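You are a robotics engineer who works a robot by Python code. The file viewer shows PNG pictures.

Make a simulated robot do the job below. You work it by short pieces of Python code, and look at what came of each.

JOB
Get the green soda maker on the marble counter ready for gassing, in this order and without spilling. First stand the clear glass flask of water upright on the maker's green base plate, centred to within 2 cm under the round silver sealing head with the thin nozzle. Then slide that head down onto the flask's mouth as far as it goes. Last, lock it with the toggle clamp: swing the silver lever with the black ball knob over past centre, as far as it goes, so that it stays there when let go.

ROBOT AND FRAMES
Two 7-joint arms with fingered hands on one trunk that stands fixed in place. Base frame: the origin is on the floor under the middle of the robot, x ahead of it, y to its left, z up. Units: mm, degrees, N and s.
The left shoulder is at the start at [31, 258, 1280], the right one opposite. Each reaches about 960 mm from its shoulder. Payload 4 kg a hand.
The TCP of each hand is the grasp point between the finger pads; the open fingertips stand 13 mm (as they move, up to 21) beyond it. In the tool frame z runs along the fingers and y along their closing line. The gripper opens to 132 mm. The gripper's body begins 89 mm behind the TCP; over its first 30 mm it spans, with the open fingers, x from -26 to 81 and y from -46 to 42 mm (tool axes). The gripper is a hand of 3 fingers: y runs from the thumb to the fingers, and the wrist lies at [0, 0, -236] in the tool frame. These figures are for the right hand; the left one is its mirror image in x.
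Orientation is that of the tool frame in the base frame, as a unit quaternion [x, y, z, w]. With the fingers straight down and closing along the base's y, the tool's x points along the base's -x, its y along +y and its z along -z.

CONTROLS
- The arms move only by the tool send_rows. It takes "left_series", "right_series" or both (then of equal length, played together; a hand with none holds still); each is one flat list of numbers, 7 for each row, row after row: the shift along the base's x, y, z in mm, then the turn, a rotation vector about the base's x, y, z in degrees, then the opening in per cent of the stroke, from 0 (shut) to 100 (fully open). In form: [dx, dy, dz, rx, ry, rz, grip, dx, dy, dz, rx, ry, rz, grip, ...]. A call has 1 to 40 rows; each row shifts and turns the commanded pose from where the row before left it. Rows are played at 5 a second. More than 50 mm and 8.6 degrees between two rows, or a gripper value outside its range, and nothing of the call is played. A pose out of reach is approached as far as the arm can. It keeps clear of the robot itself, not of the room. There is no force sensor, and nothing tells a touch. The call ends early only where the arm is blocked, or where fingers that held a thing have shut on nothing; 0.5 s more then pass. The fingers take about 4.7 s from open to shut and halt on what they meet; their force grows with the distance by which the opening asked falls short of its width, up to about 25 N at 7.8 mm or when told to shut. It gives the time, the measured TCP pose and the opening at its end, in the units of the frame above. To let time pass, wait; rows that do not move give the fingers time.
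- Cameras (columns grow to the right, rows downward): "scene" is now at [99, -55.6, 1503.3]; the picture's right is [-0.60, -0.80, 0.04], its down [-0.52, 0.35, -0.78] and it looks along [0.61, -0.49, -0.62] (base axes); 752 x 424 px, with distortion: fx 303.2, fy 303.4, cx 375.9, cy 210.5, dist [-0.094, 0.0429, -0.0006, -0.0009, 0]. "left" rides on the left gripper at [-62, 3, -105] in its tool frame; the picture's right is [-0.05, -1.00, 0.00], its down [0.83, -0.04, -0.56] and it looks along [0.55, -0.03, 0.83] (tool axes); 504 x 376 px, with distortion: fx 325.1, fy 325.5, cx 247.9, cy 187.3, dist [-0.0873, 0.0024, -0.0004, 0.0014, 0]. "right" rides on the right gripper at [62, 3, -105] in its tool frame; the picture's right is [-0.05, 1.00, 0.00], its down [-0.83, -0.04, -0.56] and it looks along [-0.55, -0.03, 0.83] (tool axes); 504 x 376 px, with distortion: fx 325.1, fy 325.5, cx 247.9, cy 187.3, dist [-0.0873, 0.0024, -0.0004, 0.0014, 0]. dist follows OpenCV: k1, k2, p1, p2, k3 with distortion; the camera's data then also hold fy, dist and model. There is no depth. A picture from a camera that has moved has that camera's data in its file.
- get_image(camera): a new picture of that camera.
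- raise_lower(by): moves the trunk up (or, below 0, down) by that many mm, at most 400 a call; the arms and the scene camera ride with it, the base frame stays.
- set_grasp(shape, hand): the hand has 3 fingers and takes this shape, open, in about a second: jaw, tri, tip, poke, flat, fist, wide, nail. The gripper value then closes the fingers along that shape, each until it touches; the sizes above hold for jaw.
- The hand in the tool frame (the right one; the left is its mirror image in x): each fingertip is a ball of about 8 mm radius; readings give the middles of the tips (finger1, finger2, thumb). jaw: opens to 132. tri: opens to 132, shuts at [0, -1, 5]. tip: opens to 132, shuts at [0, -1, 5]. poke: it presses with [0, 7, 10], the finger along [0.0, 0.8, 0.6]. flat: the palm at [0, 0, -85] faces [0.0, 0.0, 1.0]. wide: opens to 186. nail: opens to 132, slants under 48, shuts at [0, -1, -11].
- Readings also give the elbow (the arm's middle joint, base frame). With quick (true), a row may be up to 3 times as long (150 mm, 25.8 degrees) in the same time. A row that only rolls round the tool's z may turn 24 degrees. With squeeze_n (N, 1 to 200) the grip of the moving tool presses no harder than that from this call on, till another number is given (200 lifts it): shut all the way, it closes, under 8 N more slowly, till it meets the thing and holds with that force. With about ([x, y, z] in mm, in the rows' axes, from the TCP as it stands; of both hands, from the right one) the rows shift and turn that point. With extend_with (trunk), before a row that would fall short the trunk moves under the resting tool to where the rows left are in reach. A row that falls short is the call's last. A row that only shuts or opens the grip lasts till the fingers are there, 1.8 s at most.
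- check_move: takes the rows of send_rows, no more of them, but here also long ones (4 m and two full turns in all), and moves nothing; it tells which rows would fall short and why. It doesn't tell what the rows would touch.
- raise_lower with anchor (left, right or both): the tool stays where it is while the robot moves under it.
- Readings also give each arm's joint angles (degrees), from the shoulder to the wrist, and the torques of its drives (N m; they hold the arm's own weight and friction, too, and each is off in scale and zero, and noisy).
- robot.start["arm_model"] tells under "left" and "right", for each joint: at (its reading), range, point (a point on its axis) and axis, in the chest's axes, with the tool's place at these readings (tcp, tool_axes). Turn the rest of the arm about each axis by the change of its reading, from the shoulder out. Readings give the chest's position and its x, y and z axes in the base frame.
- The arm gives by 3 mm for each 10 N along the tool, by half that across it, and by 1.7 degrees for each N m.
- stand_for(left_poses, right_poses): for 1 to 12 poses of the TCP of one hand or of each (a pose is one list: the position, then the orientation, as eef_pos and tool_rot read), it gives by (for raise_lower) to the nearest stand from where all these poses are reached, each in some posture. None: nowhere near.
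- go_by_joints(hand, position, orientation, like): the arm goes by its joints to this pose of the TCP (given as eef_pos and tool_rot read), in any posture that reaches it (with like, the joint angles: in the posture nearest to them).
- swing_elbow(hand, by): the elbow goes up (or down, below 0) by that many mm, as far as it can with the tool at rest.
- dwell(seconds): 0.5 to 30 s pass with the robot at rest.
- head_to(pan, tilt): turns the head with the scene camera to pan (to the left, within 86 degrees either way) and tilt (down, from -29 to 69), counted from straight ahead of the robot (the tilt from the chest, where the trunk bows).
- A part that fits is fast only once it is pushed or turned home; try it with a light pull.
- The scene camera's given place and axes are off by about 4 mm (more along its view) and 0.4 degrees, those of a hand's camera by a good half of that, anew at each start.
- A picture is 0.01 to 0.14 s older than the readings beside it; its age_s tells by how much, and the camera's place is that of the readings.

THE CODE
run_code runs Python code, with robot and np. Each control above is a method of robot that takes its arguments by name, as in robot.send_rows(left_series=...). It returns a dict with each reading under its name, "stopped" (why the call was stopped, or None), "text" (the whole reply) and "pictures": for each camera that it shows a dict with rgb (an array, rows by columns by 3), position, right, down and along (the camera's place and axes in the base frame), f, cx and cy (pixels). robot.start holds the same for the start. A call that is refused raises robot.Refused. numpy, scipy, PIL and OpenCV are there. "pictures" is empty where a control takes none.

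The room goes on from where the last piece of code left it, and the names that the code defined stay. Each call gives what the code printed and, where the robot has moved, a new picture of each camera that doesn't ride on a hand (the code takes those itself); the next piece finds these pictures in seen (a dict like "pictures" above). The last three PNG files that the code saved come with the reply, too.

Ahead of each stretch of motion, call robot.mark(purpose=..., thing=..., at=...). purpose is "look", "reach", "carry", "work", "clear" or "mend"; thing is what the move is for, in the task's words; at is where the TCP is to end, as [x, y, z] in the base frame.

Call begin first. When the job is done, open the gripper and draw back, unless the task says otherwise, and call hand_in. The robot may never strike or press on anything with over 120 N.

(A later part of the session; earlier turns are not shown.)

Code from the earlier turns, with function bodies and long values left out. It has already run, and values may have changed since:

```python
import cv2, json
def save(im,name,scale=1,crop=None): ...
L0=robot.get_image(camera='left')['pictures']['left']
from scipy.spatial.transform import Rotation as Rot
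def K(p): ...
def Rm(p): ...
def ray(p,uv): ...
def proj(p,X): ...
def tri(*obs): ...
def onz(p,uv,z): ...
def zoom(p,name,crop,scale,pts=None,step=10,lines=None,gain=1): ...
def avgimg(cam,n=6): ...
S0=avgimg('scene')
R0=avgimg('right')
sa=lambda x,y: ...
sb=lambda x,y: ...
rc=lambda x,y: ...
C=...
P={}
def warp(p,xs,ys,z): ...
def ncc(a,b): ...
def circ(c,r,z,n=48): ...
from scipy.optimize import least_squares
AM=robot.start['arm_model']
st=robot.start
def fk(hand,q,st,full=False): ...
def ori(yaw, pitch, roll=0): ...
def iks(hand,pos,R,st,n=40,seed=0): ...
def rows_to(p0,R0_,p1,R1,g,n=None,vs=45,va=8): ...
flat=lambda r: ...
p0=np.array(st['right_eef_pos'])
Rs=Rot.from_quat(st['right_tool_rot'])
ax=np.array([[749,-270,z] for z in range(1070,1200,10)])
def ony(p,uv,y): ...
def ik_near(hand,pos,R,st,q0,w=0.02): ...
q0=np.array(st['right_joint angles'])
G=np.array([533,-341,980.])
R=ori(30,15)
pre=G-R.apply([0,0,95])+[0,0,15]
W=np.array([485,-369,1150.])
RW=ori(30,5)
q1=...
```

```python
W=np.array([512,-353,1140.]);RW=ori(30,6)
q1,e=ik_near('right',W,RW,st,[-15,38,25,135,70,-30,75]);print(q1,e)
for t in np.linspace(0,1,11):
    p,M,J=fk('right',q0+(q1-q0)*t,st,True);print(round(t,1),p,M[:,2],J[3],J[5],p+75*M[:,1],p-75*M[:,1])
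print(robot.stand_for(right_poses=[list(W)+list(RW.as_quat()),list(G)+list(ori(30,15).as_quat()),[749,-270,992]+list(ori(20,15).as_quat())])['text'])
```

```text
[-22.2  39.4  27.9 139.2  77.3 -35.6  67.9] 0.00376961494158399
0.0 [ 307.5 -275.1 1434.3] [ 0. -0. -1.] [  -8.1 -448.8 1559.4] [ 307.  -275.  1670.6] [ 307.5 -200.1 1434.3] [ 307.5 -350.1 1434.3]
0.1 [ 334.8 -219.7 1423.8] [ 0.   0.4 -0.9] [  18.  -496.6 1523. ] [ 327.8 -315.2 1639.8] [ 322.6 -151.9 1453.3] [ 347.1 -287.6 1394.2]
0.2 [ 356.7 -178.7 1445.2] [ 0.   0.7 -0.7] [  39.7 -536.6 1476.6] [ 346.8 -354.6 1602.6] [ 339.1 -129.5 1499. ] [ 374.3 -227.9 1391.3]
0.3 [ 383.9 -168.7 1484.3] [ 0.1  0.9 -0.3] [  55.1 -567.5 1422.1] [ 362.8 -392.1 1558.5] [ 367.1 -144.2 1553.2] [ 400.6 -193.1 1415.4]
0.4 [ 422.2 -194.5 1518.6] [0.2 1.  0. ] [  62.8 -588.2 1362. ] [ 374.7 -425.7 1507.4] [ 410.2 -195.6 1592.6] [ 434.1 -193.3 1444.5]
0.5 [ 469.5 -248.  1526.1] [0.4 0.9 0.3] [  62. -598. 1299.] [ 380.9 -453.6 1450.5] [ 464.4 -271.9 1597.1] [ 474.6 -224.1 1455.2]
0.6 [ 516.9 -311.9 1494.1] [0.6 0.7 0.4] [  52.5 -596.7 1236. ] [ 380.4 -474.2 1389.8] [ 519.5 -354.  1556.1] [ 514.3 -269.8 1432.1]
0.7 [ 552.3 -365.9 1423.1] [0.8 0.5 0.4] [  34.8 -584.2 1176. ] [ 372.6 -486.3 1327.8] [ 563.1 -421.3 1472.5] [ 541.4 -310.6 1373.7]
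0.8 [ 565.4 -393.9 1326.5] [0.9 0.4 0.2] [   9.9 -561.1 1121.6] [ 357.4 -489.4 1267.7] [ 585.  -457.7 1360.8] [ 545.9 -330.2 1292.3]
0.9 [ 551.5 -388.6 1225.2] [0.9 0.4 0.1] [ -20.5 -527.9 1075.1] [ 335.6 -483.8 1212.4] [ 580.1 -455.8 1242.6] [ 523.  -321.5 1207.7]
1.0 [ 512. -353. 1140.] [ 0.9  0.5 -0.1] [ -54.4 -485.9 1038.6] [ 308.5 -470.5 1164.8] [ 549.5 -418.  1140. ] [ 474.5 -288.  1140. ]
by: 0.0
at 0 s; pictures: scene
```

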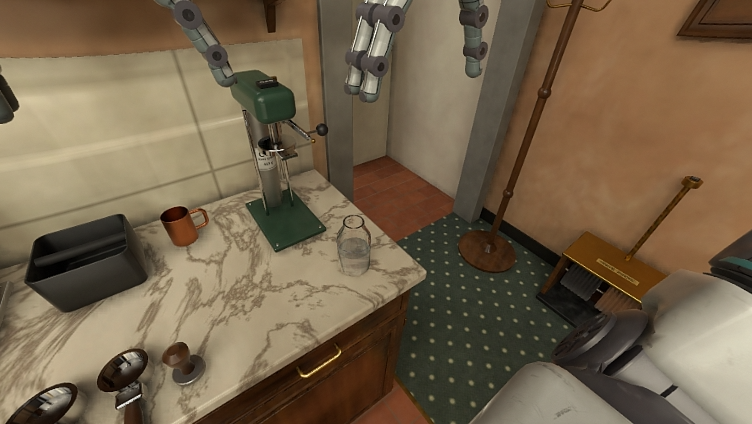

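```python
def chain(p,R,wps,g=100):
    r=[]
    for (p1,R1) in wps:
        r+=rows_to(p,R,p1,R1,g,n=2 if np.linalg.norm((R1*R.inv()).as_rotvec())>1.5 else 1);p,R=np.array(p1,float),R1
    return r
for yaw,pitch in ((30,15),(35,20),(40,15),(25,20)):
  for Wp,pw in (([505,-357,1140],10),([490,-366,1060],pitch)):
    r=chain(p0,Rs,[(Wp,ori(yaw,pw)),(G,ori(yaw,pitch)),(G+[0,0,25],ori(yaw,pitch)),([749,-270,995],ori(yaw-10,pitch)),([660,-310,1000],ori(yaw-10,pitch)),([600,-400,1236],ori(50,0)),([647,-338,1236],ori(50,0))])
    c=robot.check_move(right_series=flat(r));print(yaw,pitch,Wp,c['text'])
print(c.keys())
```

```text
30 15 [505, -357, 1140] right hand would fall short: row 3, 4, 5, 6, 7 (row 3: joint 3 at its end (1 is at the shoulder); short by 111.0 mm and 3.0 degrees; another posture of the arm reaches the last pose; with extend_with the robot looks for a place from which the rows are in reach)
right fingertips at the last pose, as now bent (base frame): [[705.0, -381.0, 1250.0], [705.0, -381.0, 1226.0], [590.0, -286.0, 1238.0]]
30 15 [490, -366, 1060] right hand would fall short: row 3, 4, 5, 6, 7 (row 3: joint 3 at its end (1 is at the shoulder); short by 75.0 mm and 0.0 degrees; another posture of the arm reaches the last pose; with extend_with the robot looks for a place from which the rows are in reach)
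right fingertips at the last pose, as now bent (base frame): [[705.0, -381.0, 1250.0], [705.0, -381.0, 1226.0], [590.0, -286.0, 1238.0]]
35 20 [505, -357, 1140] right hand would fall short: row 5 (row 5: the arm can't take that pose from this posture; short by 215.0 mm and 10.0 degrees; another posture of the arm reaches the last pose; with extend_with the robot looks for a place from which the rows are in reach)
right fingertips at the last pose, as now bent (base frame): [[705.0, -381.0, 1250.0], [705.0, -381.0, 1226.0], [590.0, -286.0, 1238.0]]
35 20 [490, -366, 1060] right hand would fall short: row 5 (row 5: the arm can't take that pose from this posture; short by 215.0 mm and 10.0 degrees; another posture of the arm reaches the last pose; with extend_with the robot looks for a place from which the rows are in reach)
right fingertips at the last pose, as now bent (base frame): [[705.0, -381.0, 1250.0], [705.0, -381.0, 1226.0], [590.0, -286.0, 1238.0]]
40 15 [505, -357, 1140] every row is in reach
right fingertips at the last pose, as now bent (base frame): [[705.0, -381.0, 1250.0], [705.0, -381.0, 1226.0], [590.0, -286.0, 1238.0]]
40 15 [490, -366, 1060] every row is in reach
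right fingertips at the last pose, as now bent (base frame): [[705.0, -381.0, 1250.0], [705.0, -381.0, 1226.0], [590.0, -286.0, 1238.0]]
25 20 [505, -357, 1140] right hand would fall short: row 3, 4, 5, 6, 7 (row 3: joint 3 at its end (1 is at the shoulder); short by 140.0 mm and 8.0 degrees; another posture of the arm reaches the last pose; with extend_with the robot looks for a place from which the rows are in reach)
right fingertips at the last pose, as now bent (base frame): [[705.0, -381.0, 1250.0], [705.0, -381.0, 1226.0], [590.0, -286.0, 1238.0]]
25 20 [490, -366, 1060] right hand would fall short: row 3, 4, 5, 6, 7 (row 3: joint 3 at its end (1 is at the shoulder); short by 81.0 mm and 0.0 degrees; another posture of the arm reaches the last pose; with extend_with the robot looks for a place from which the rows are in reach)
right fingertips at the last pose, as now bent (base frame): [[705.0, -381.0, 1250.0], [705.0, -381.0, 1226.0], [590.0, -286.0, 1238.0]]
dict_keys(['stopped', 'text', 'right hand would fall short', 'right fingertips at the last pose, as now bent (base frame)', 'pictures'])
at 0 s; pictures: scene
```

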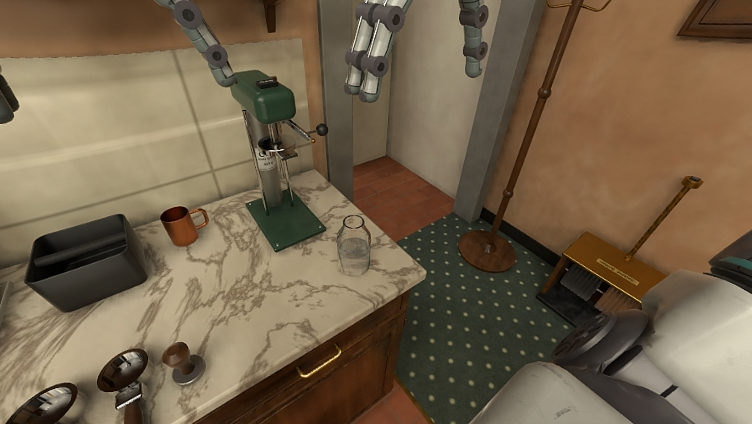

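```python
for yw,yaw,pitch,Wp,pw in ((40,40,15,[505,-364,1140],10),(45,35,15,[505,-364,1140],8),(45,35,15,[495,-372,1140],5),(55,35,15,[495,-372,1140],5),(40,35,15,[490,-375,1140],5)):
    r=chain(p0,Rs,[(Wp,ori(yw,pw)),(G,ori(yaw,pitch)),(G+[0,0,25],ori(yaw,pitch)),([749,-270,995],ori(20,pitch)),([749,-270,995],ori(0,pitch)),([800,-270,930],ori(-10,0)),([560,-341,980],ori(0,pitch))])
    c=robot.check_move(right_series=flat(r));print(yw,yaw,pitch,Wp,c['text'].split('\n')[0])
```

```text
40 40 15 [505, -364, 1140] right hand would fall short: row 6, 7 (row 6: joint 3, 5 at its end (1 is at the shoulder); short by 1.0 mm and 10.0 degrees; another posture of the arm reaches the last pose; with extend_with the robot looks for a place from which the rows are in reach)
45 35 15 [505, -364, 1140] right hand would fall short: row 7, 8 (row 7: the arm would meet the robot's body; short by 31.0 mm and 7.0 degrees; another posture of the arm reaches the last pose; with extend_with the robot looks for a place from which the rows are in reach)
45 35 15 [495, -372, 1140] right hand would fall short: row 7, 8 (row 7: the arm would meet the robot's body; short by 31.0 mm and 7.0 degrees; another posture of the arm reaches the last pose; with extend_with the robot looks for a place from which the rows are in reach)
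55 35 15 [495, -372, 1140] right hand would fall short: row 7, 8 (row 7: the arm would meet the robot's body; short by 31.0 mm and 7.0 degrees; another posture of the arm reaches the last pose; with extend_with the robot looks for a place from which the rows are in reach)
40 35 15 [490, -375, 1140] right hand would fall short: row 7, 8 (row 7: the arm can't take that pose from this posture; short by 31.0 mm and 7.0 degrees; another posture of the arm reaches the last pose; with extend_with the robot looks for a place from which the rows are in reach)
at 0 s; pictures: scene
```

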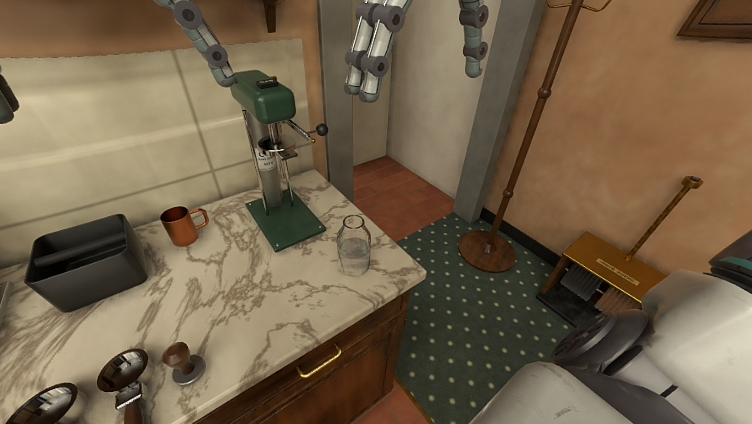

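```python
W=np.array([510,-355,1135.]);RW=ori(33,-13)
q1,e=ik_near('right',W,RW,st,[-25,55,5,126,0,5,135]);print(q1,e)
for t in np.linspace(0,1,11):
    p,M,J=fk('right',q0+(q1-q0)*t,st,True);print(round(t,1),p,M[:,2],J[3],J[5],p+75*M[:,1],p-75*M[:,1])
def camat(pos,R,hand='right'):
    s=1 if hand=='right' else -1
    M=Rot.from_quat(st['right_tool_rot']).inv() if hand=='right' else Rot.from_quat(st['left_tool_rot']).inv()
    B=R0 if hand=='right' else L0
    p=dict(B);p['position']=pos+R.apply([62*s,3,-105])
    for k in('right','down','along'):p[k]=R.apply(M.apply(B[k]))
    return p
print(proj(camat(W,RW),[P['knob'],[749,-297,1237],P['nozzle'],P['mouth'],P['screwFL']]))
```

```text
[-29.3  49.5  11.4 121.5   3.3  23.  135.3] 0.002670531829085839
0.0 [ 307.5 -275.1 1434.3] [ 0. -0. -1.] [  -8.1 -448.8 1559.4] [ 307.  -275.  1670.6] [ 307.5 -200.1 1434.3] [ 307.5 -350.1 1434.3]
0.1 [ 338.  -262.3 1402.7] [-0.   0.3 -1. ] [  20.8 -492.9 1526.7] [ 339.7 -321.6 1631.5] [ 338.2 -189.7 1421.5] [ 337.7 -334.9 1383.9]
0.2 [ 364.1 -247.9 1377.2] [-0.   0.5 -0.9] [  44.5 -530.5 1484.6] [ 368.2 -363.9 1583.1] [ 368.1 -182.6 1413.9] [ 360.2 -313.1 1340.5]
0.3 [ 388.1 -236.1 1357.6] [-0.   0.7 -0.7] [  61.2 -560.6 1434.9] [ 390.7 -401.  1526.8] [ 398.8 -182.8 1409.3] [ 377.3 -289.3 1305.9]
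0.4 [ 411.6 -230.4 1341.7] [ 0.   0.9 -0.5] [  69.6 -582.3 1379.9] [ 405.8 -432.2 1464.5] [ 431.4 -193.2 1403.8] [ 391.9 -267.5 1279.7]
0.5 [ 435.8 -233.1 1326.2] [ 0.1  0.9 -0.3] [  68.8 -595.1 1322.1] [ 412.4 -457.  1398.1] [ 465.6 -214.9 1392.6] [ 405.9 -251.3 1259.9]
0.6 [ 460.  -245.2 1307. ] [ 0.2  1.  -0.1] [  58.5 -598.6 1264.1] [ 410.  -475.1 1330. ] [ 499.2 -247.3 1370.9] [ 420.8 -243.1 1243.1]
0.7 [ 482.6 -266.1 1280.2] [0.4 0.9 0.1] [  39.1 -592.7 1208.6] [ 398.6 -486.2 1262.2] [ 528.8 -288.2 1335. ] [ 436.3 -244.  1225.4]
0.8 [ 500.7 -293.6 1243. ] [0.5 0.8 0.2] [  11.8 -577.6 1158.2] [ 378.6 -490.6 1197. ] [ 550.1 -333.5 1282.9] [ 451.2 -253.7 1203.2]
0.9 [ 510.9 -324.5 1194.4] [0.7 0.7 0.2] [ -22.1 -553.6 1115. ] [ 350.9 -488.5 1136.4] [ 558.6 -378.5 1215.2] [ 463.2 -270.6 1173.5]
1.0 [ 510. -355. 1135.] [0.8 0.5 0.2] [ -60.5 -521.5 1080.7] [ 316.9 -480.4 1081.9] [ 550.8 -417.9 1135. ] [ 469.2 -292.1 1135. ]
[[335.8 -39.5]
 [330.4  -7.8]
 [304.3 145.6]
 [258.1 291.7]
 [240.3 268.8]]
at 0 s; pictures: none, as the robot has not moved
```

```python
W=np.array([510,-355,1170.]);RW=ori(33,-14)
q1,e=ik_near('right',W,RW,st,[-25,55,12,126,0,15,135]);print(q1,e)
print(proj(camat(W,RW),[P['knob'],[749,-297,1237],P['nozzle'],P['mouth'],P['screwFL']]))
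def show(r,h='right'):
    print('stopped',r['stopped'],'t',r.get('clock'))
    for k in ('eef_pos','tool_rot','finger_gap','fingertips','joint angles','joint torques','elbow'): print(' ',k,r[h+'_'+k])
    print('  chest',r['chest position'])
if q1[0]>-55 and abs(q1[4])<25:
    robot.mark(purpose='reach',thing='glass flask of water',at=[533,-341,980])
    st=robot.go_by_joints(hand='right',position=list(W),orientation=list(RW.as_quat()),like=[float(x) for x in q1]);show(st)
    R1=avgimg('right');S1=avgimg('scene')
    save(R1,'a.png',2.5)
```

```text
[-29.6  50.7  14.7 124.3   3.6  20.8 138.2] 0.001215404137672708
[[334.7  20.9]
 [329.7  35.1]
 [304.3 178.7]
 [260.6 342.8]
 [242.  295.2]]
Traceback (most recent call last):
  File "code13", line 11, in <module>
    st=robot.go_by_joints(hand='right',position=list(W),orientation=list(RW.as_quat()),like=[float(x) for x in q1]);show(st)
Refused: it found no way there; nothing moved
at 0 s; pictures: scene
```

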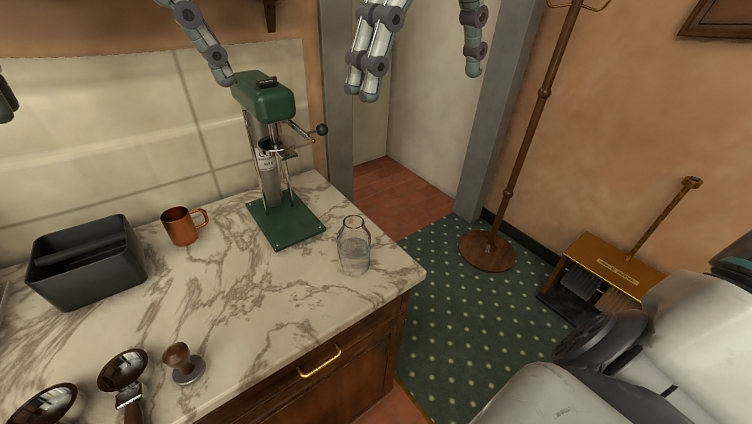

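```python
from scipy.spatial.transform import Slerp
cmd={'right':[np.array(st['right_eef_pos']),Rot.from_quat(st['right_tool_rot'])],'left':[np.array(st['left_eef_pos']),Rot.from_quat(st['left_tool_rot'])]}
def play(rows,h='right',**kw):
    global st
    st=robot.send_rows(**{h+'_series':flat(rows)},**kw)
    for r in rows:
        cmd[h][0]=cmd[h][0]+np.array(r[:3]);cmd[h][1]=Rot.from_rotvec(np.radians(r[3:6]))*cmd[h][1]
    show(st,h);print('  cmd',cmd[h][0],'rot err',np.degrees((Rot.from_quat(st[h+'_tool_rot'])*cmd[h][1].inv()).as_rotvec()))
    return st
Rmid=Rot.from_matrix(fk('right',q0+(q1-q0)*.42,st)[1]);Pm=np.array([400,-312,1325.])
r=rows_to(*cmd['right'],Pm,Rmid,100);print(len(r))
c=robot.check_move(right_series=flat(r+rows_to(Pm,Rmid,W,RW,100)));print(c['text'])
if 'every row' in c['text']:
    robot.mark(purpose='reach',thing='glass flask of water',at=[533,-341,980])
    play(r)
    qn=np.array(st['right_joint angles'])
    for t in np.linspace(0,1,11):
        p,M,J=fk('right',qn+(q1-qn)*t,st,True);print(round(t,1),p,M[:,2],J[3],J[5],p+75*M[:,1],p-75*M[:,1])
```

```text
8
every row is in reach
right fingertips at the last pose, as now bent (base frame): [[551.0, -415.0, 1186.0], [556.0, -411.0, 1162.0], [471.0, -289.0, 1174.0]]
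stopped None t 2.9
  eef_pos [398.4, -313.0, 1327.2]
  tool_rot [0.136, 0.85, 0.505, -0.057]
  finger_gap 131.9
  fingertips [[12.1, 73.9, 4.9], [-12.3, 74.2, 4.7], [0.1, -75.3, 4.2]]
  joint angles [31.8, 100.2, -18.9, 105.6, -19.7, 80.8, 118.8]
  joint torques [8.41, 13.17, 10.51, -1.56, 1.12, -0.2, 0.08]
  elbow [33.1, -591.4, 1342.3]
  chest [-6.8, -3.2, 1283.2]
  cmd [ 400. -312. 1325.] rot err [-0.1  0.1 -0.3]
0.0 [ 394.9 -310.6 1330.5] [ 0.   0.9 -0.5] [  32.8 -595.8 1339.4] [ 386.4 -517.  1445.3] [ 416.6 -276.4 1393.7] [ 373.3 -344.8 1267.4]
0.1 [ 411.9 -282.9 1321. ] [ 0.   0.9 -0.4] [  49.8 -598.7 1313.6] [ 402.5 -502.4 1408.1] [ 437.5 -257.9 1386.9] [ 386.3 -308.  1255.1]
0.2 [ 427.  -261.4 1313.4] [ 0.1  1.  -0.2] [  61.2 -599.4 1284.9] [ 412.6 -490.2 1370.8] [ 457.5 -246.5 1380.3] [ 396.4 -276.2 1246.6]
0.3 [ 441.3 -246.9 1306.9] [ 0.1  1.  -0.1] [  66.4 -597.8 1254.6] [ 417.  -480.5 1333.9] [ 477.3 -243.1 1372.5] [ 405.2 -250.8 1241.2]
0.4 [ 455.5 -240.4 1299.8] [0.2 1.  0. ] [  65.4 -594.1 1223.7] [ 416.2 -473.4 1297.9] [ 497.1 -247.9 1361.8] [ 414.  -232.8 1237.9]
0.5 [ 469.9 -241.9 1290.8] [0.3 1.  0.1] [  58.  -588.1 1193.5] [ 410.5 -469.  1263. ] [ 516.3 -260.9 1346.6] [ 423.6 -223.  1235. ]
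0.6 [ 484.  -251.5 1278.2] [0.4 0.9 0.2] [  44.6 -580.  1165. ] [ 400.3 -467.1 1229.5] [ 533.8 -281.5 1325.5] [ 434.1 -221.5 1230.8]
0.7 [ 496.6 -268.6 1260.6] [0.5 0.8 0.3] [  25.5 -569.9 1139.5] [ 385.8 -467.6 1197.7] [ 548.  -308.9 1297.5] [ 445.2 -228.3 1223.7]
0.8 [ 506.4 -292.4 1237.3] [0.6 0.8 0.3] [   1.5 -557.7 1117.9] [ 367.  -470.3 1167.8] [ 556.9 -341.8 1262.3] [ 455.8 -243.  1212.2]
0.9 [ 511.4 -321.9 1207.9] [0.7 0.6 0.3] [ -26.8 -543.5 1101. ] [ 344.2 -474.7 1140.3] [ 558.5 -379.  1220.4] [ 464.3 -264.9 1195.4]
1.0 [ 509.8 -355.8 1172.8] [0.8 0.5 0.2] [ -58.4 -527.5 1089.6] [ 317.5 -480.6 1115.5] [ 550.7 -418.8 1172.8] [ 469.  -292.9 1172.9]
at 3 s; pictures: scene
```

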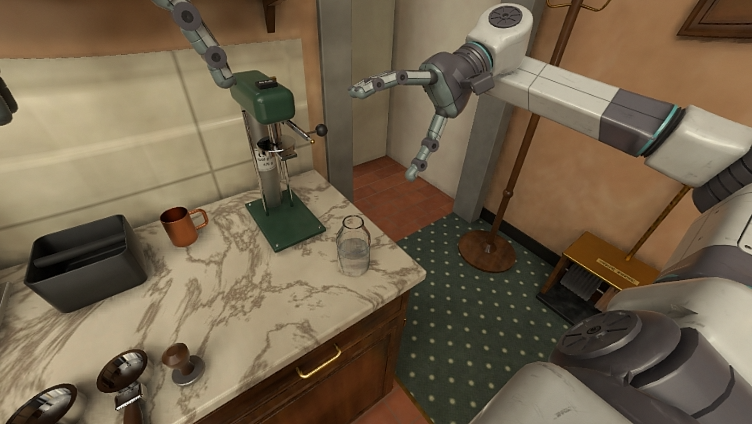

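```python
Ra=avgimg('right');save(Ra,'b.png',2.5)
try:
    st=robot.go_by_joints(hand='right',position=[float(x) for x in W],orientation=[float(x) for x in RW.as_quat()],like=[float(x) for x in q1]);show(st)
    cmd['right']=[W.copy(),RW]
    R1=avgimg('right');S1=avgimg('scene')
    save(R1,'a.png',2.5)
except robot.Refused as e: print('refused',e)
```

```text
refused it found no way there; nothing moved
at 3 s; pictures: scene, b.png
```

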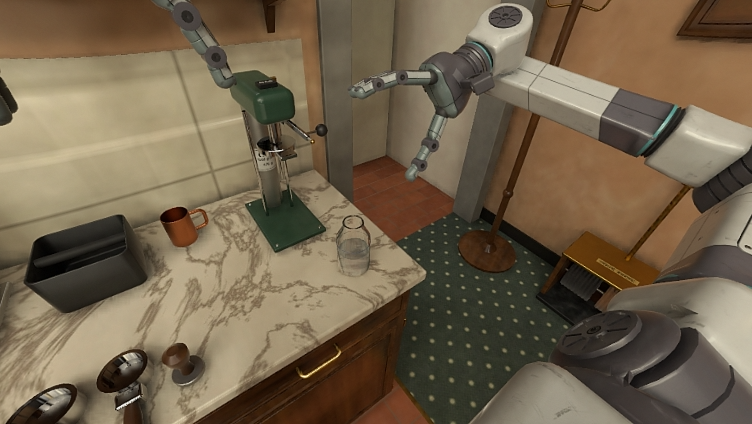

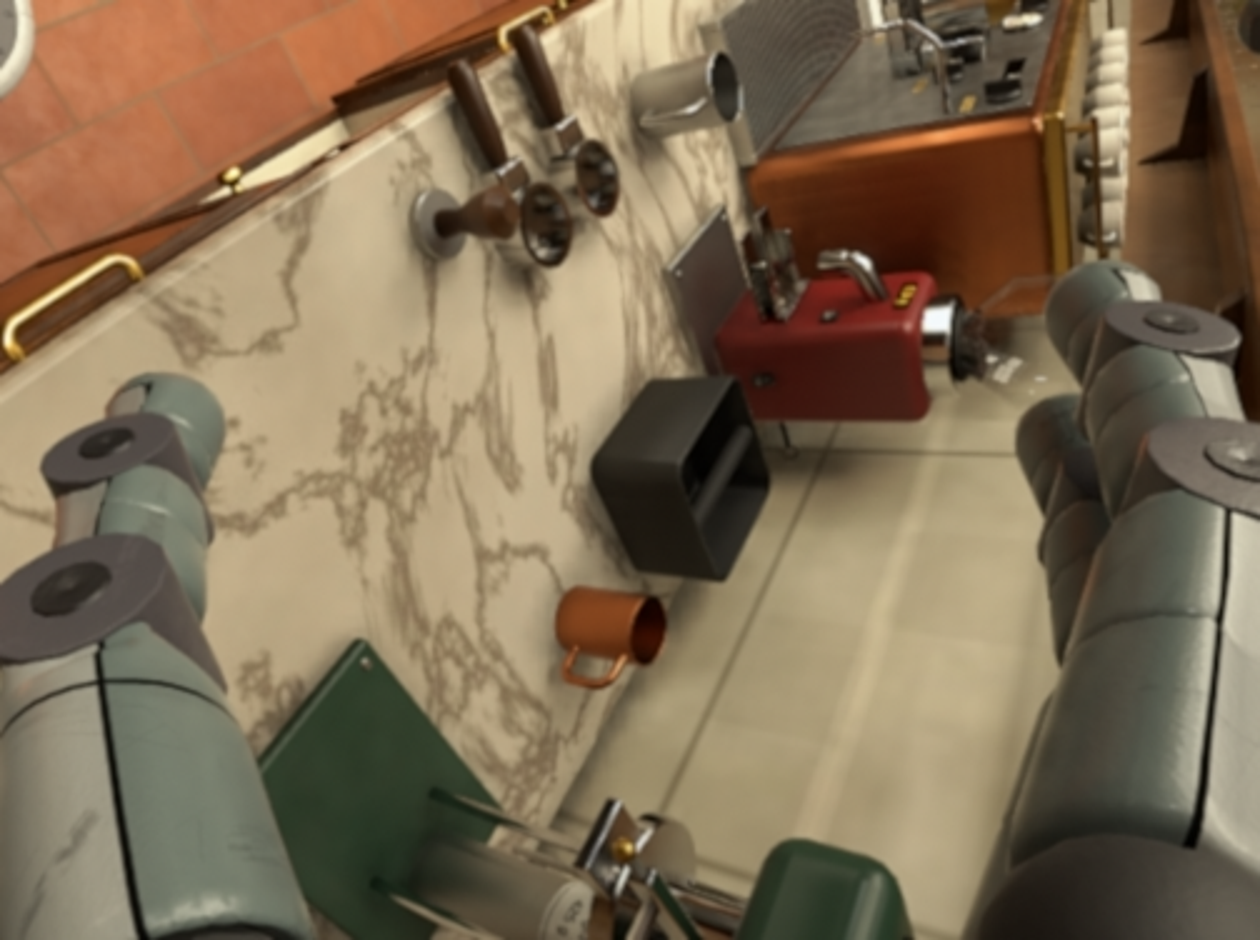

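```python
def sim(hand,q,p,R,rows,st,verbose=True):
    q=np.array(q,float);p=np.array(p,float)
    off=fk(hand,q,st)[0]-p
    for r in rows:
        n=max(1,int(np.ceil(max(np.linalg.norm(r[:3])/15,np.linalg.norm(r[3:6])/3))))
        for i in range(n):
            p=p+np.array(r[:3])/n;R=Rot.from_rotvec(np.radians(r[3:6])/n)*R
            q,e=ik_near(hand,p+off,R,st,q,w=.3)
        if verbose: print(p,q,round(e,1),fk(hand,q,st,True)[2][3])
    return q
print(sim('right',q0,p0,Rs,rows_to(p0,Rs,Pm,Rmid,100),st,False))
tail=[(G,ori(28,15)),(G+[0,0,25],ori(28,15)),([749,-270,995],ori(20,15)),([749,-270,995],ori(0,15)),([560,-341,980],ori(0,15))]
wp=[]
for t in (.25,.5,.75):
    p,M=fk('right',qn+(q1-qn)*t,st);wp.append((p,Rot.from_matrix(M)))
cands={'joint':wp+[(W,RW)],'direct':[(W,RW)],
 'fwd':[([490,-300,1270],wp[1][1]),(W,RW)],
 'fwd2':[([500,-270,1270],wp[1][1]),([520,-335,1170],ori(40,-14))]}
for k,w in cands.items():
    r=chain(*cmd['right'],w+tail);print(k,robot.check_move(right_series=flat(r))['text'].split('\n')[0])
    sim('right',qn,*cmd['right'],r[:-2],st)
```

```text
[ 28.9 103.5 -18.8 105.9 -16.4  79.9 115.1]
joint right hand would fall short: row 8, 9 (row 8: joint 3, 5 at its end (1 is at the shoulder); short by 1.0 mm and 10.0 degrees; another posture of the arm reaches the last pose; with extend_with the robot looks for a place from which the rows are in reach)
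[ 434.2 -253.2 1310.1] [ 29.8  92.  -25.5 111.9  -9.5  64.9 120.6] 0.1 [  56.4 -599.6 1292.3]
[ 469.9 -241.9 1290.8] [ 28.3  94.5 -38.1 120.6  17.3  50.6 107.8] 0.3 [  49.8 -599.8 1297.9]
[ 502.  -279.7 1249.7] [ 29.7  99.  -51.  129.2  51.5  45.5  91.8] 0.2 [  35.3 -599.  1315.8]
[ 510. -355. 1170.] [ 29.5 104.1 -61.3 134.6  81.9  47.6  82.9] 0.1 [  19.4 -595.9 1337.8]
[ 533. -341.  980.] [ 27.7  91.2 -58.3 127.8 118.4  17.8  45. ] 1.4 [  53.5 -599.8 1269.7]
[ 533. -341. 1005.] [ 29.1  93.9 -56.  129.9 125.   16.1  41.7] 0.5 [  47.5 -600.3 1285.9]
[ 749. -270.  995.] [  87.1   55.1 -104.5   93.   164.    18.9   16.7] 0.3 [ 247.1 -520.9 1248.6]
direct right hand would fall short: row 6, 7 (row 6: joint 3, 5 at its end (1 is at the shoulder); short by 1.0 mm and 10.0 degrees; another posture of the arm reaches the last pose; with extend_with the robot looks for a place from which the rows are in reach)
[ 455.  -333.5 1247.5] [ 41.3 107.7 -61.1 119.2  22.2  57.5 105.6] 0.1 [  -5.  -591.7 1351.4]
[ 510. -355. 1170.] [ 46.9 102.4 -77.1 134.5  79.1  43.8  83.8] 0.2 [   5.9 -598.1 1317.1]
[ 533. -341.  980.] [ 45.5  91.  -75.8 127.7 118.7  17.5  44.6] 1.4 [  52.4 -599.8 1268. ]
[ 533. -341. 1005.] [ 47.   93.4 -73.2 129.8 126.4  14.9  39.8] 0.8 [  43.5 -600.5 1280.3]
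[ 749. -270.  995.] [  87.1   55.1 -104.5   93.   164.    18.9   16.7] 0.3 [ 247.1 -520.9 1248.6]
fwd right hand would fall short: row 6, 7 (row 6: joint 3, 5 at its end (1 is at the shoulder); short by 1.0 mm and 11.0 degrees; another posture of the arm reaches the last pose; with extend_with the robot looks for a place from which the rows are in reach)
[ 490. -300. 1270.] [ 29.5  92.4 -41.2 109.9  14.   59.9 109.8] 0.2 [  54.4 -599.9 1285.7]
[ 510. -355. 1170.] [ 31.3 103.8 -62.9 134.6  81.6  47.2  83. ] 0.2 [  17.8 -596.3 1335.5]
[ 533. -341.  980.] [ 29.6  91.1 -60.1 127.8 118.5  17.8  45. ] 1.4 [  53.4 -599.8 1269.5]
[ 533. -341. 1005.] [ 30.9  93.8 -57.8 129.9 125.2  16.   41.5] 0.6 [  47.  -600.4 1285.2]
[ 749. -270.  995.] [  87.1   55.1 -104.5   93.   164.    18.9   16.7] 0.3 [ 247.1 -520.9 1248.6]
fwd2 every row is in reach
[ 500. -270. 1270.] [ 25.5  86.1 -33.8 110.4   7.9  54.8 114.4] 0.1 [  69.6 -597.4 1253.4]
[ 520. -335. 1170.] [ 21.7 100.8 -52.9 130.2  72.1  46.6  92.1] 0.2 [  36.2 -598.1 1323.8]
[ 533. -341.  980.] [ 20.8  91.3 -51.4 127.8 118.   18.1  45.5] 1.6 [  54.1 -599.8 1270.5]
[ 533. -341. 1005.] [ 22.   94.2 -49.3 130.  124.4  16.7  42.6] 0.5 [  49.4 -600.2 1288.5]
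[ 749. -270.  995.] [  87.1   55.1 -104.5   93.   164.    18.9   16.7] 0.3 [ 247.1 -520.9 1248.6]
at 3 s; pictures: scene
```

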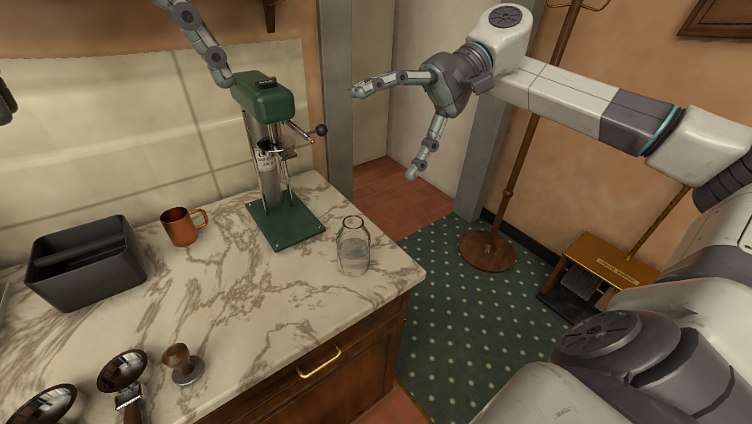

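```python
from scipy.interpolate import CubicSpline
from scipy.spatial.transform import RotationSpline
def spline_rows(p,R,wps,g,n=None,vs=35,va=7.5,ease=False):
    Ps=[np.array(p,float)]+[np.array(w[0],float) for w in wps];Rs_=[R]+[w[1] for w in wps]
    d=[max(np.linalg.norm(Ps[i+1]-Ps[i])/vs,np.degrees((Rs_[i+1]*Rs_[i].inv()).magnitude())/va) for i in range(len(wps))]
    t=np.r_[0,np.cumsum(d)];cs=CubicSpline(t,Ps,bc_type='natural')
    Q=np.array([r.as_quat() for r in Rs_])
    for i in range(1,len(Q)):
        if Q[i]@Q[i-1]<0:Q[i]*=-1
    cq=CubicSpline(t,Q,bc_type='natural')
    n=n or int(np.ceil(t[-1]))
    while True:
        u=np.linspace(0,1,n+1)
        if ease:u=u-.7*np.sin(2*np.pi*u)/(2*np.pi)
        X=cs(u*t[-1]);RR=Rot.from_quat(cq(u*t[-1]))
        rows=[list(X[i+1]-X[i])+list(np.degrees((RR[i+1]*RR[i].inv()).as_rotvec()))+[g] for i in range(n)]
        if max(np.linalg.norm(r[3:6]) for r in rows)<8.5 and max(np.linalg.norm(r[:3]) for r in rows)<49:return rows
        n+=1
W=np.array([520,-337,1170.]);RW=ori(40,-14)
r=spline_rows(*cmd['right'],[([500,-270,1270],wp[1][1]),(W,RW)],100);print(len(r))
print(cmd['right'][0]+np.cumsum(np.array(r)[:,:3],0))
c=robot.check_move(right_series=flat(r+chain(W,RW,tail)));print(c['text'])
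if 'every row' in c['text']:
    play(r);R1=avgimg('right');S1=avgimg('scene');save(R1,'a.png',2.5)
```

```text
14
[[ 418.4 -302.  1317.6]
 [ 436.3 -292.6 1310. ]
 [ 453.4 -284.1 1302.1]
 [ 469.2 -277.2 1293.7]
 [ 483.3 -272.4 1284.7]
 [ 495.3 -270.1 1274.9]
 [ 504.7 -270.8 1264.1]
 [ 511.6 -274.6 1252.5]
 [ 516.4 -280.9 1240. ]
 [ 519.3 -289.5 1226.8]
 [ 520.7 -299.9 1213.1]
 [ 521.1 -311.5 1198.9]
 [ 520.7 -324.  1184.5]
 [ 520.  -337.  1170. ]]
every row is in reach
right fingertips at the last pose, as now bent (base frame): [[567.0, -414.0, 993.0], [560.0, -414.0, 970.0], [562.0, -265.0, 982.0]]
stopped None t 6.1
  eef_pos [517.8, -337.3, 1171.9]
  tool_rot [0.578, 0.21, 0.741, -0.27]
  finger_gap 131.9
  fingertips [[12.1, 73.9, 4.9], [-12.3, 74.2, 4.7], [0.1, -75.3, 4.2]]
  joint angles [-34.5, 64.6, 14.8, 124.8, 26.0, 26.7, 123.4]
  joint torques [6.25, 10.96, 8.83, 4.63, -0.48, 0.8, -0.09]
  elbow [-29.2, -567.1, 1154.6]
  chest [-7.0, -2.8, 1282.7]
  cmd [ 520. -337. 1170.] rot err [ 0.1 -0.   0. ]
at 6 s; pictures: scene, a.png
```

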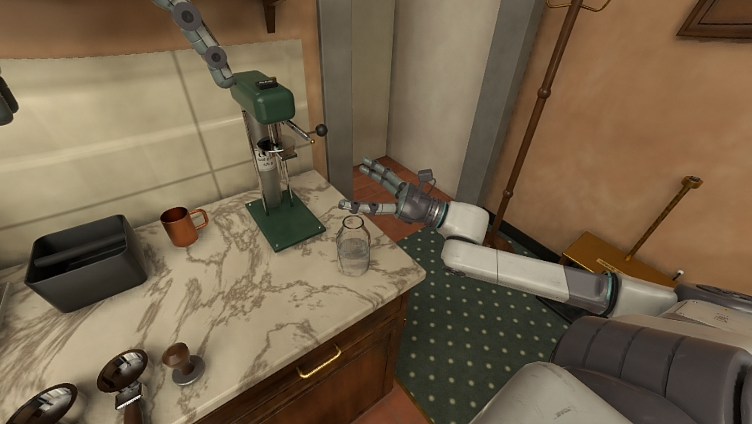

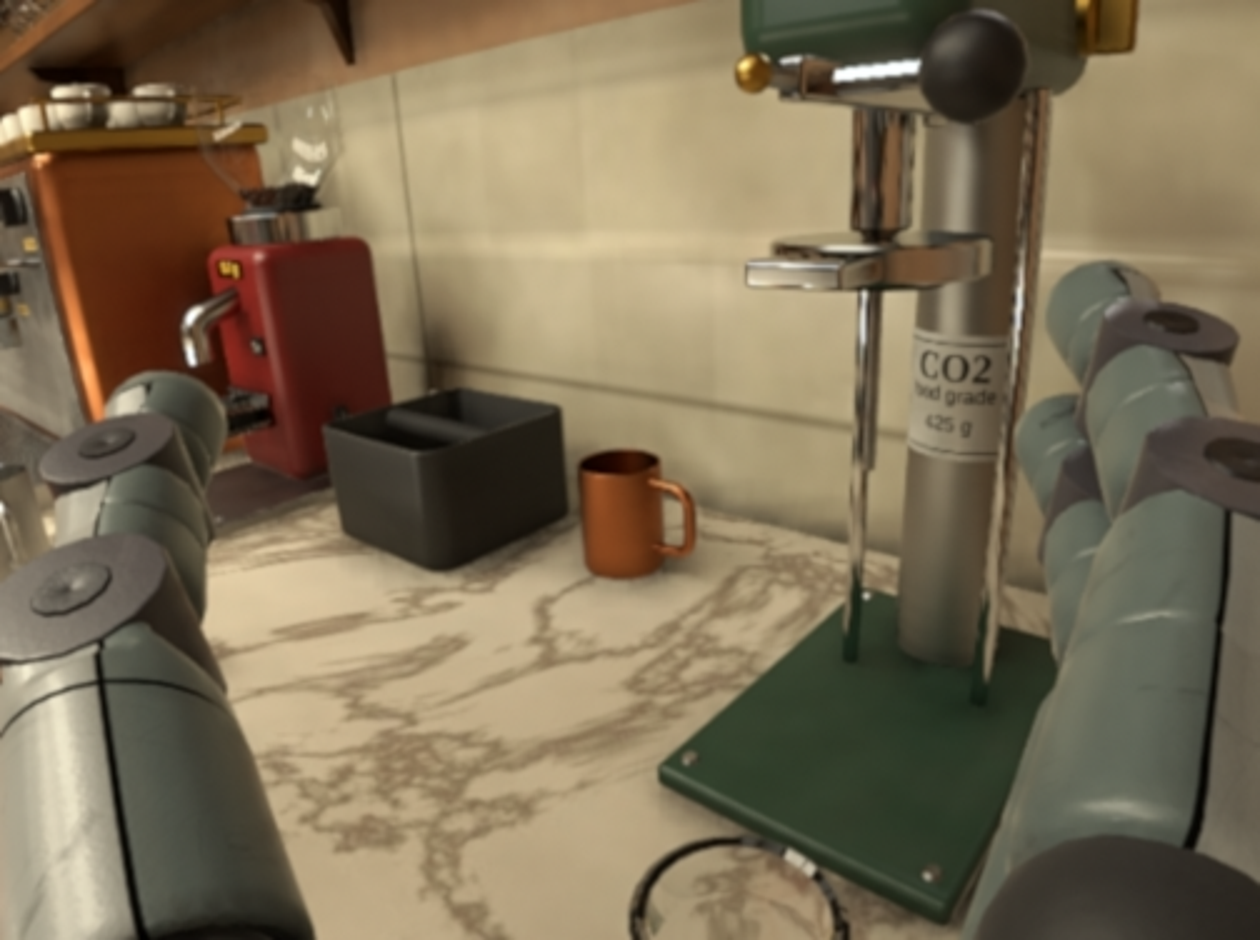

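```python
zoom(R1,'a.png',(285,0,465,130),7,gain=1.3)
zoom(R1,'b.png',(325,150,375,210),14,gain=1.2,step=5,pts=ax)
zoom(R1,'c.png',(240,220,420,376),6,gain=1.3,lines=[circ(P['mouth'],23,1057.4)],pts=[P[k] for k in('screwFL','screwFR','screwBL','rodL','rodR','cornerFL','cornerFR')])
print(R1['position'],S1['position'])
```

```text
[ 428.7 -413.9 1207.2] [  98.1  -56.6 1504.2]
at 6 s; pictures: a.png, b.png, c.png
```

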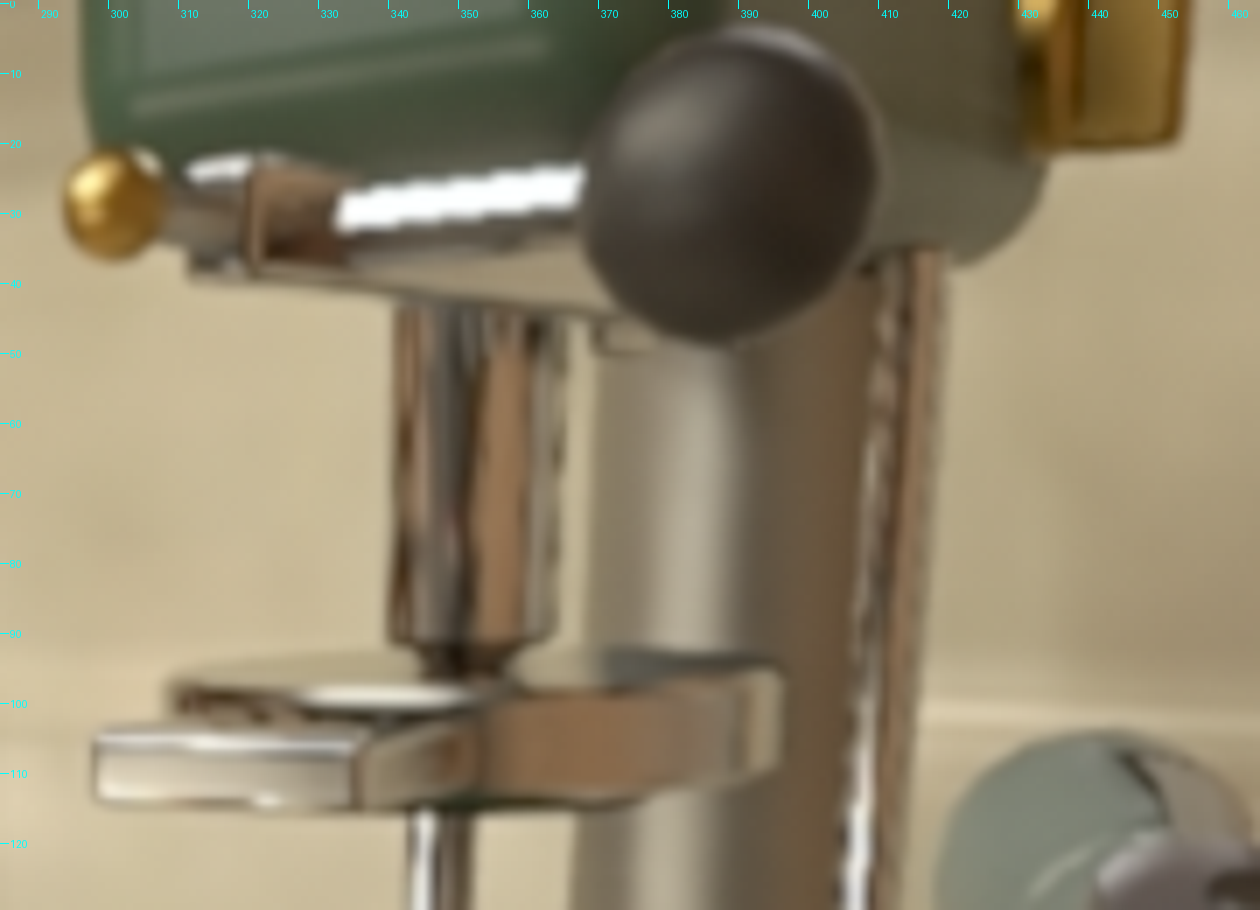

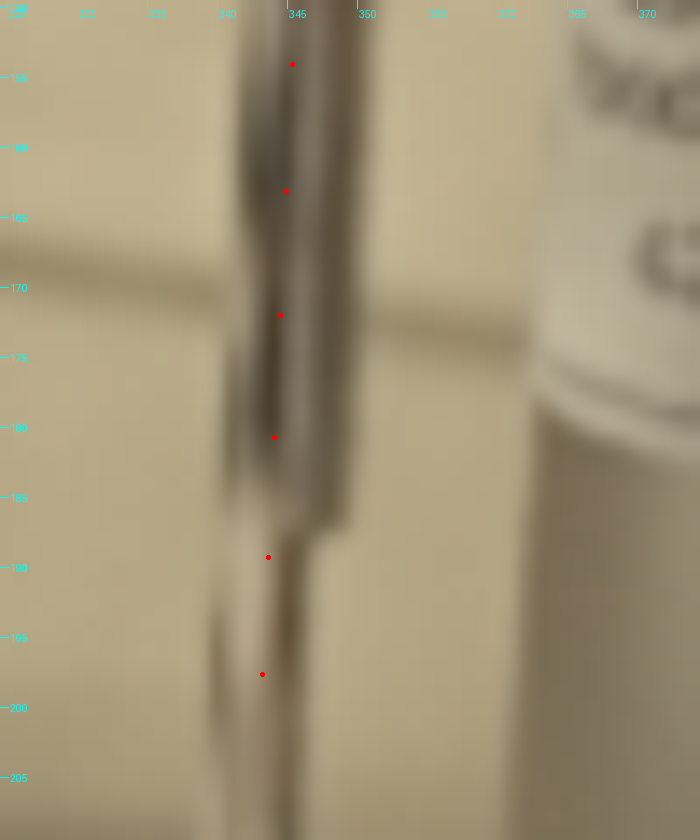

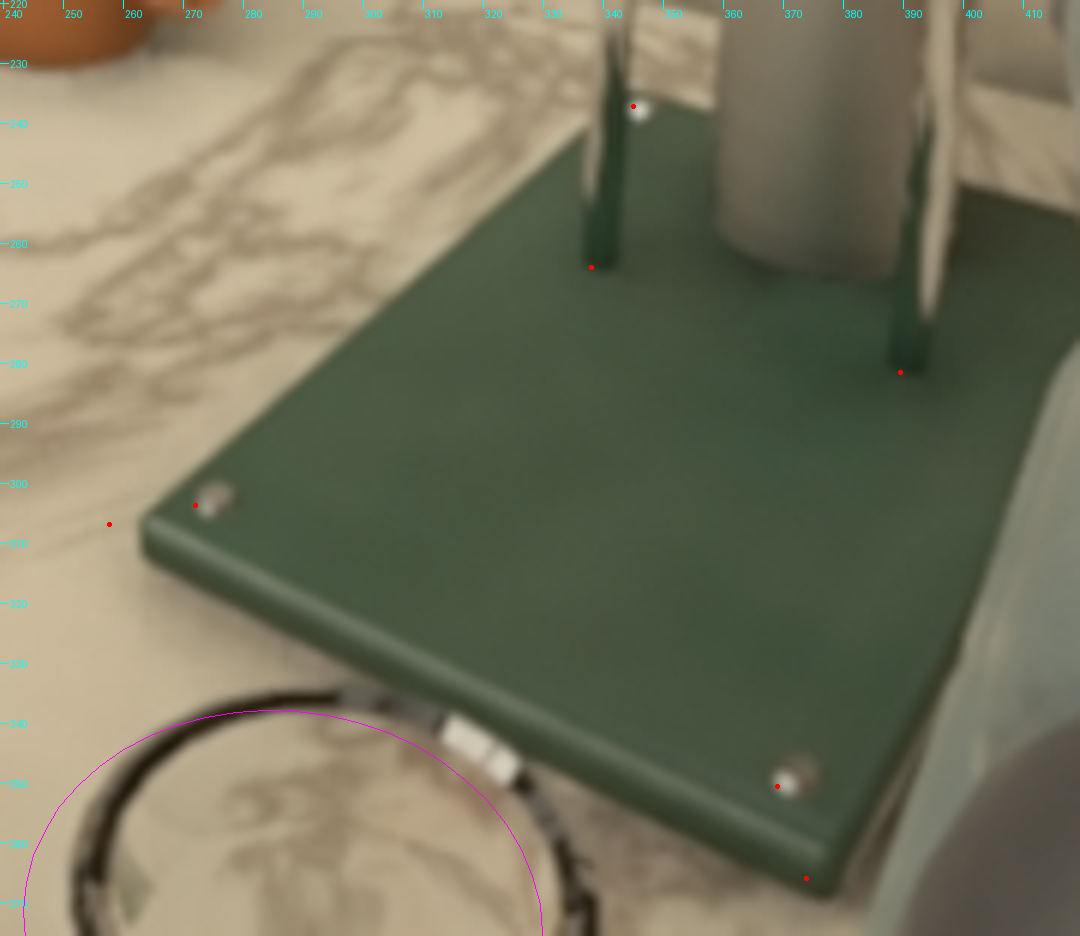

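```python
ra=lambda x,y:(285+x/7-.5,0+y/7-.5)
rb=lambda x,y:(325+x/14-.5,150+y/14-.5)
r3=lambda x,y:(240+x/6-.5,220+y/6-.5)
f25=lambda x,y:(x/2.5-.5,y/2.5-.5)
IM={'S0':('scene',S0),'R0':('right',R0),'R1':('right',R1),'Ra':('right',Ra)}
OB={k:{'S0':C[k][0],'R0':C[k][1]} for k in ('screwFL','screwFR','screwBL','knob','gold','rodL','rodR')}
OB['screwFL'].update(R1=r3(215,498),Ra=f25(366,661),S0=sb(296,452));OB['screwFR'].update(R1=r3(795,777),S0=sb(596,324));OB['screwBL'].update(R1=r3(640,109))
OB['knob'].update(R1=ra(728,186));OB['gold'].update(R1=ra(113,206),Ra=f25(624,850))
OB['rodL'].update(R1=r3(601,265),Ra=f25(433,795));OB['rodR'].update(R1=r3(907,369),Ra=f25(374,884))
OB['nozzle']={'R0':(262,268.3),'R1':rb(308,528)}
OB['tabL']={'S0':(281.2,157.6),'R0':(274,283),'R1':ra(97,738)}
OB['tabR']={'S0':(296.8,153.2),'R0':(251.8,283.3),'R1':ra(360,740)}
OB['sleeve']={'R1':ra(468,668),'R0':(264,308.5),'S0':(276,141.5)}
# marble matches
def patchmatch(names,x,y,z=910,h=36):
    xs=np.arange(x-h,x+h+.1,1.);ys=np.arange(y-h,y+h+.1,1.);o={};ref=None
    for n in names:
        a=warp(IM[n][1],xs,ys,z).mean(2);a=cv2.GaussianBlur(a,(0,0),1.5)
        if ref is None: ref=a[12:-12,12:-12];o[n]=proj(IM[n][1],[x,y,z])[0];continue
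        m=cv2.matchTemplate(a,ref,cv2.TM_CCOEFF_NORMED);i,j=np.unravel_index(m.argmax(),m.shape)
        if m.max()>.9 and 0<i<24 and 0<j<24 and ref.std()>4:
            di=.5*(m[i-1,j]-m[i+1,j])/(m[i-1,j]-2*m[i,j]+m[i+1,j]);dj=.5*(m[i,j-1]-m[i,j+1])/(m[i,j-1]-2*m[i,j]+m[i,j+1])
            o[n]=proj(IM[n][1],[x+i+di-12,y+j+dj-12,z])[0]
    return o
for x,y in [(x,y) for x in range(450,900,50) for y in range(-250,60,50) if not(x>630 and y<-140) and not (x>740 and y>-90)]+[(450,-400),(450,-330),(500,-430),(600,-440)]:
    o=patchmatch(['R0','S0','R1','Ra'],x,y)
    if len(o)>1:OB['m%d_%d'%(x,y)]=o
print(len(OB),sum('R1' in o for o in OB.values()),sum('Ra' in o for o in OB.values()))
def adj(p,d,e=np.zeros(6)):
    q=dict(p);M=Rm(p).T;q['position']=p['position']+M@(d[:3]+e[:3]);M=M@Rot.from_rotvec(np.radians(d[3:]+e[3:])).as_matrix()
    q['right'],q['down'],q['along']=M.T;return q
RING={'R1':[r3(*a) for a in [(88,900),(105,815),(160,750),(230,712),(320,698),(400,712),(480,748),(545,810),(578,900),(92,930)]],
'S0':[sb(*a) for a in [(762,294),(900,294),(830,247),(830,339)]],'R0':[rc(*a) for a in[(119,306),(249,312),(187,254),(180,365)]]}
def BA():
    ks=list(OB);ims=list(IM);cams=['scene','right','left']
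    X0=np.array([tri(*[(IM[n][1],uv) for n,uv in OB[k].items()])[0] for k in ks])
    def un(v):
        d=dict(zip(cams,v[:18].reshape(3,6)));e=dict(zip(ims,v[18:18+6*len(ims)].reshape(-1,6)));w=v[18+6*len(ims):]
        return d,e,w[0],w[1:5],w[5:].reshape(-1,3)
    def f(v):
        d,e,zc,ring,X=un(v);res=[d['scene']/[4,4,6,.4,.4,.4],d['right']/[2.3,2.3,3,.25,.25,.25],d['left']/[2.3,2.3,3,.25,.25,.25]]
        for n in ims:
            res.append(e[n]/[.7,.7,.7,.1,.1,.1]);p=adj(IM[n][1],d[IM[n][0]],e[n])
            idx=[i for i,k in enumerate(ks) if n in OB[k]]
            res.append((proj(p,X[idx])-np.array([OB[ks[i]][n] for i in idx])).ravel()/.5)
            if n in RING: res.append([(np.linalg.norm(onz(p,uv,ring[2])[:2]-ring[:2])-ring[3])/.7 for uv in RING[n]])
        res.append([(X[i,2]-zc)/.3 for i,k in enumerate(ks) if k[0]=='m'])
        return np.concatenate(res)
    s=least_squares(f,np.r_[np.zeros(18+6*len(ims)),910,533,-341,1057,22,X0.ravel()],loss='soft_l1',x_scale='jac',max_nfev=30)
    d,e,zc,ring,X=un(s.x);print('rms',np.sqrt(np.mean(s.fun**2)),'zc',zc,'ring',ring)
    for k in d:print(k,np.round(d[k],2).tolist())
    for k in e:print(k,np.round(e[k],2).tolist())
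    PP=dict(zip(ks,X))
    for k in ks:
        if k[0]!='m':print(k,PP[k])
    return d,e,zc,ring,PP
D,E,zc,ring,PP=BA()
```

```text
44 26 31
rms 0.4186228159109822 zc 901.5892585039047 ring [ 540.3 -341.7 1051.4   22.8]
scene [-0.78, -0.61, -4.4, -0.05, -0.21, -0.13]
right [-0.39, 1.15, -1.29, -0.01, 0.1, 0.03]
left [0.0, -0.0, -0.0, 0.0, -0.0, 0.0]
S0 [-0.02, -0.02, -0.05, -0.0, -0.01, -0.01]
R0 [0.09, 0.27, 0.09, -0.07, -0.01, -0.02]
R1 [0.05, 0.0, -0.17, 0.0, 0.06, 0.04]
Ra [-0.18, -0.16, 0.01, 0.07, -0.03, -0.01]
screwFL [ 707.3 -202.7  918. ]
screwFR [ 707.4 -334.6  917.5]
screwBL [ 926.3 -202.1  917.5]
knob [ 657.8 -338.7 1232.3]
gold [ 618.7 -296.6 1231.9]
rodL [ 845.2 -229.   915.6]
rodR [ 844.  -309.4  916.5]
nozzle [ 762.9 -268.4 1076.6]
tabL [ 689.4 -249.9 1176.1]
tabR [ 688.4 -287.8 1176.8]
sleeve [ 762.1 -269.2 1179.6]
at 6 s; pictures: none, as the robot has not moved
```

```python
cmd['right'][0]=cmd['right'][0]+[-2,-.3,2]
G=np.array([540,-342,973.]);RG=ori(32,20)
r=spline_rows(*cmd['right'],[([516,-354,1060],ori(35,6)),(G,RG)],100,vs=25,va=5,ease=True);print(len(r))
print(cmd['right'][0]+np.cumsum(np.array(r)[:,:3],0))
c=robot.check_move(right_series=flat(r+chain(G,RG,[(G+[0,0,30],RG),([762,-269,992],ori(22,20))])));print(c['text'])
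if 'every row' in c['text']:
    robot.mark(purpose='reach',thing='glass flask of water',at=[540,-342,973])
    play(r);R2=avgimg('right');S2=avgimg('scene');save(R2,'a.png',2.5);zoom(S2,'b.png',(300,180,480,310),6)
```

```text
9
[[ 517.2 -339.1 1163.9]
 [ 515.9 -342.4 1149.1]
 [ 514.1 -347.5 1123.8]
 [ 513.5 -352.5 1089.6]
 [ 517.2 -353.8 1052.2]
 [ 525.1 -350.5 1019. ]
 [ 532.6 -346.4  994.8]
 [ 537.4 -343.6  980.7]
 [ 540.  -342.   973. ]]
every row is in reach
right fingertips at the last pose, as now bent (base frame): [[798.0, -333.0, 1002.0], [791.0, -336.0, 979.0], [738.0, -196.0, 991.0]]
stopped None t 8.9
  eef_pos [538.5, -340.5, 973.3]
  tool_rot [0.788, 0.226, 0.551, -0.158]
  finger_gap 131.9
  fingertips [[12.1, 73.9, 4.9], [-12.3, 74.2, 4.7], [0.1, -75.3, 4.2]]
  joint angles [-24.7, 71.1, -5.8, 120.2, 25.2, -0.4, 120.8]
  joint torques [7.82, 11.41, 8.97, 4.97, -0.78, 0.65, -0.04]
  elbow [6.0, -579.3, 1168.5]
  chest [-7.1, -2.0, 1282.6]
  cmd [ 540. -342.  973.] rot err [-0.   0.1  0. ]
at 9 s; pictures: scene, a.png, b.png
```

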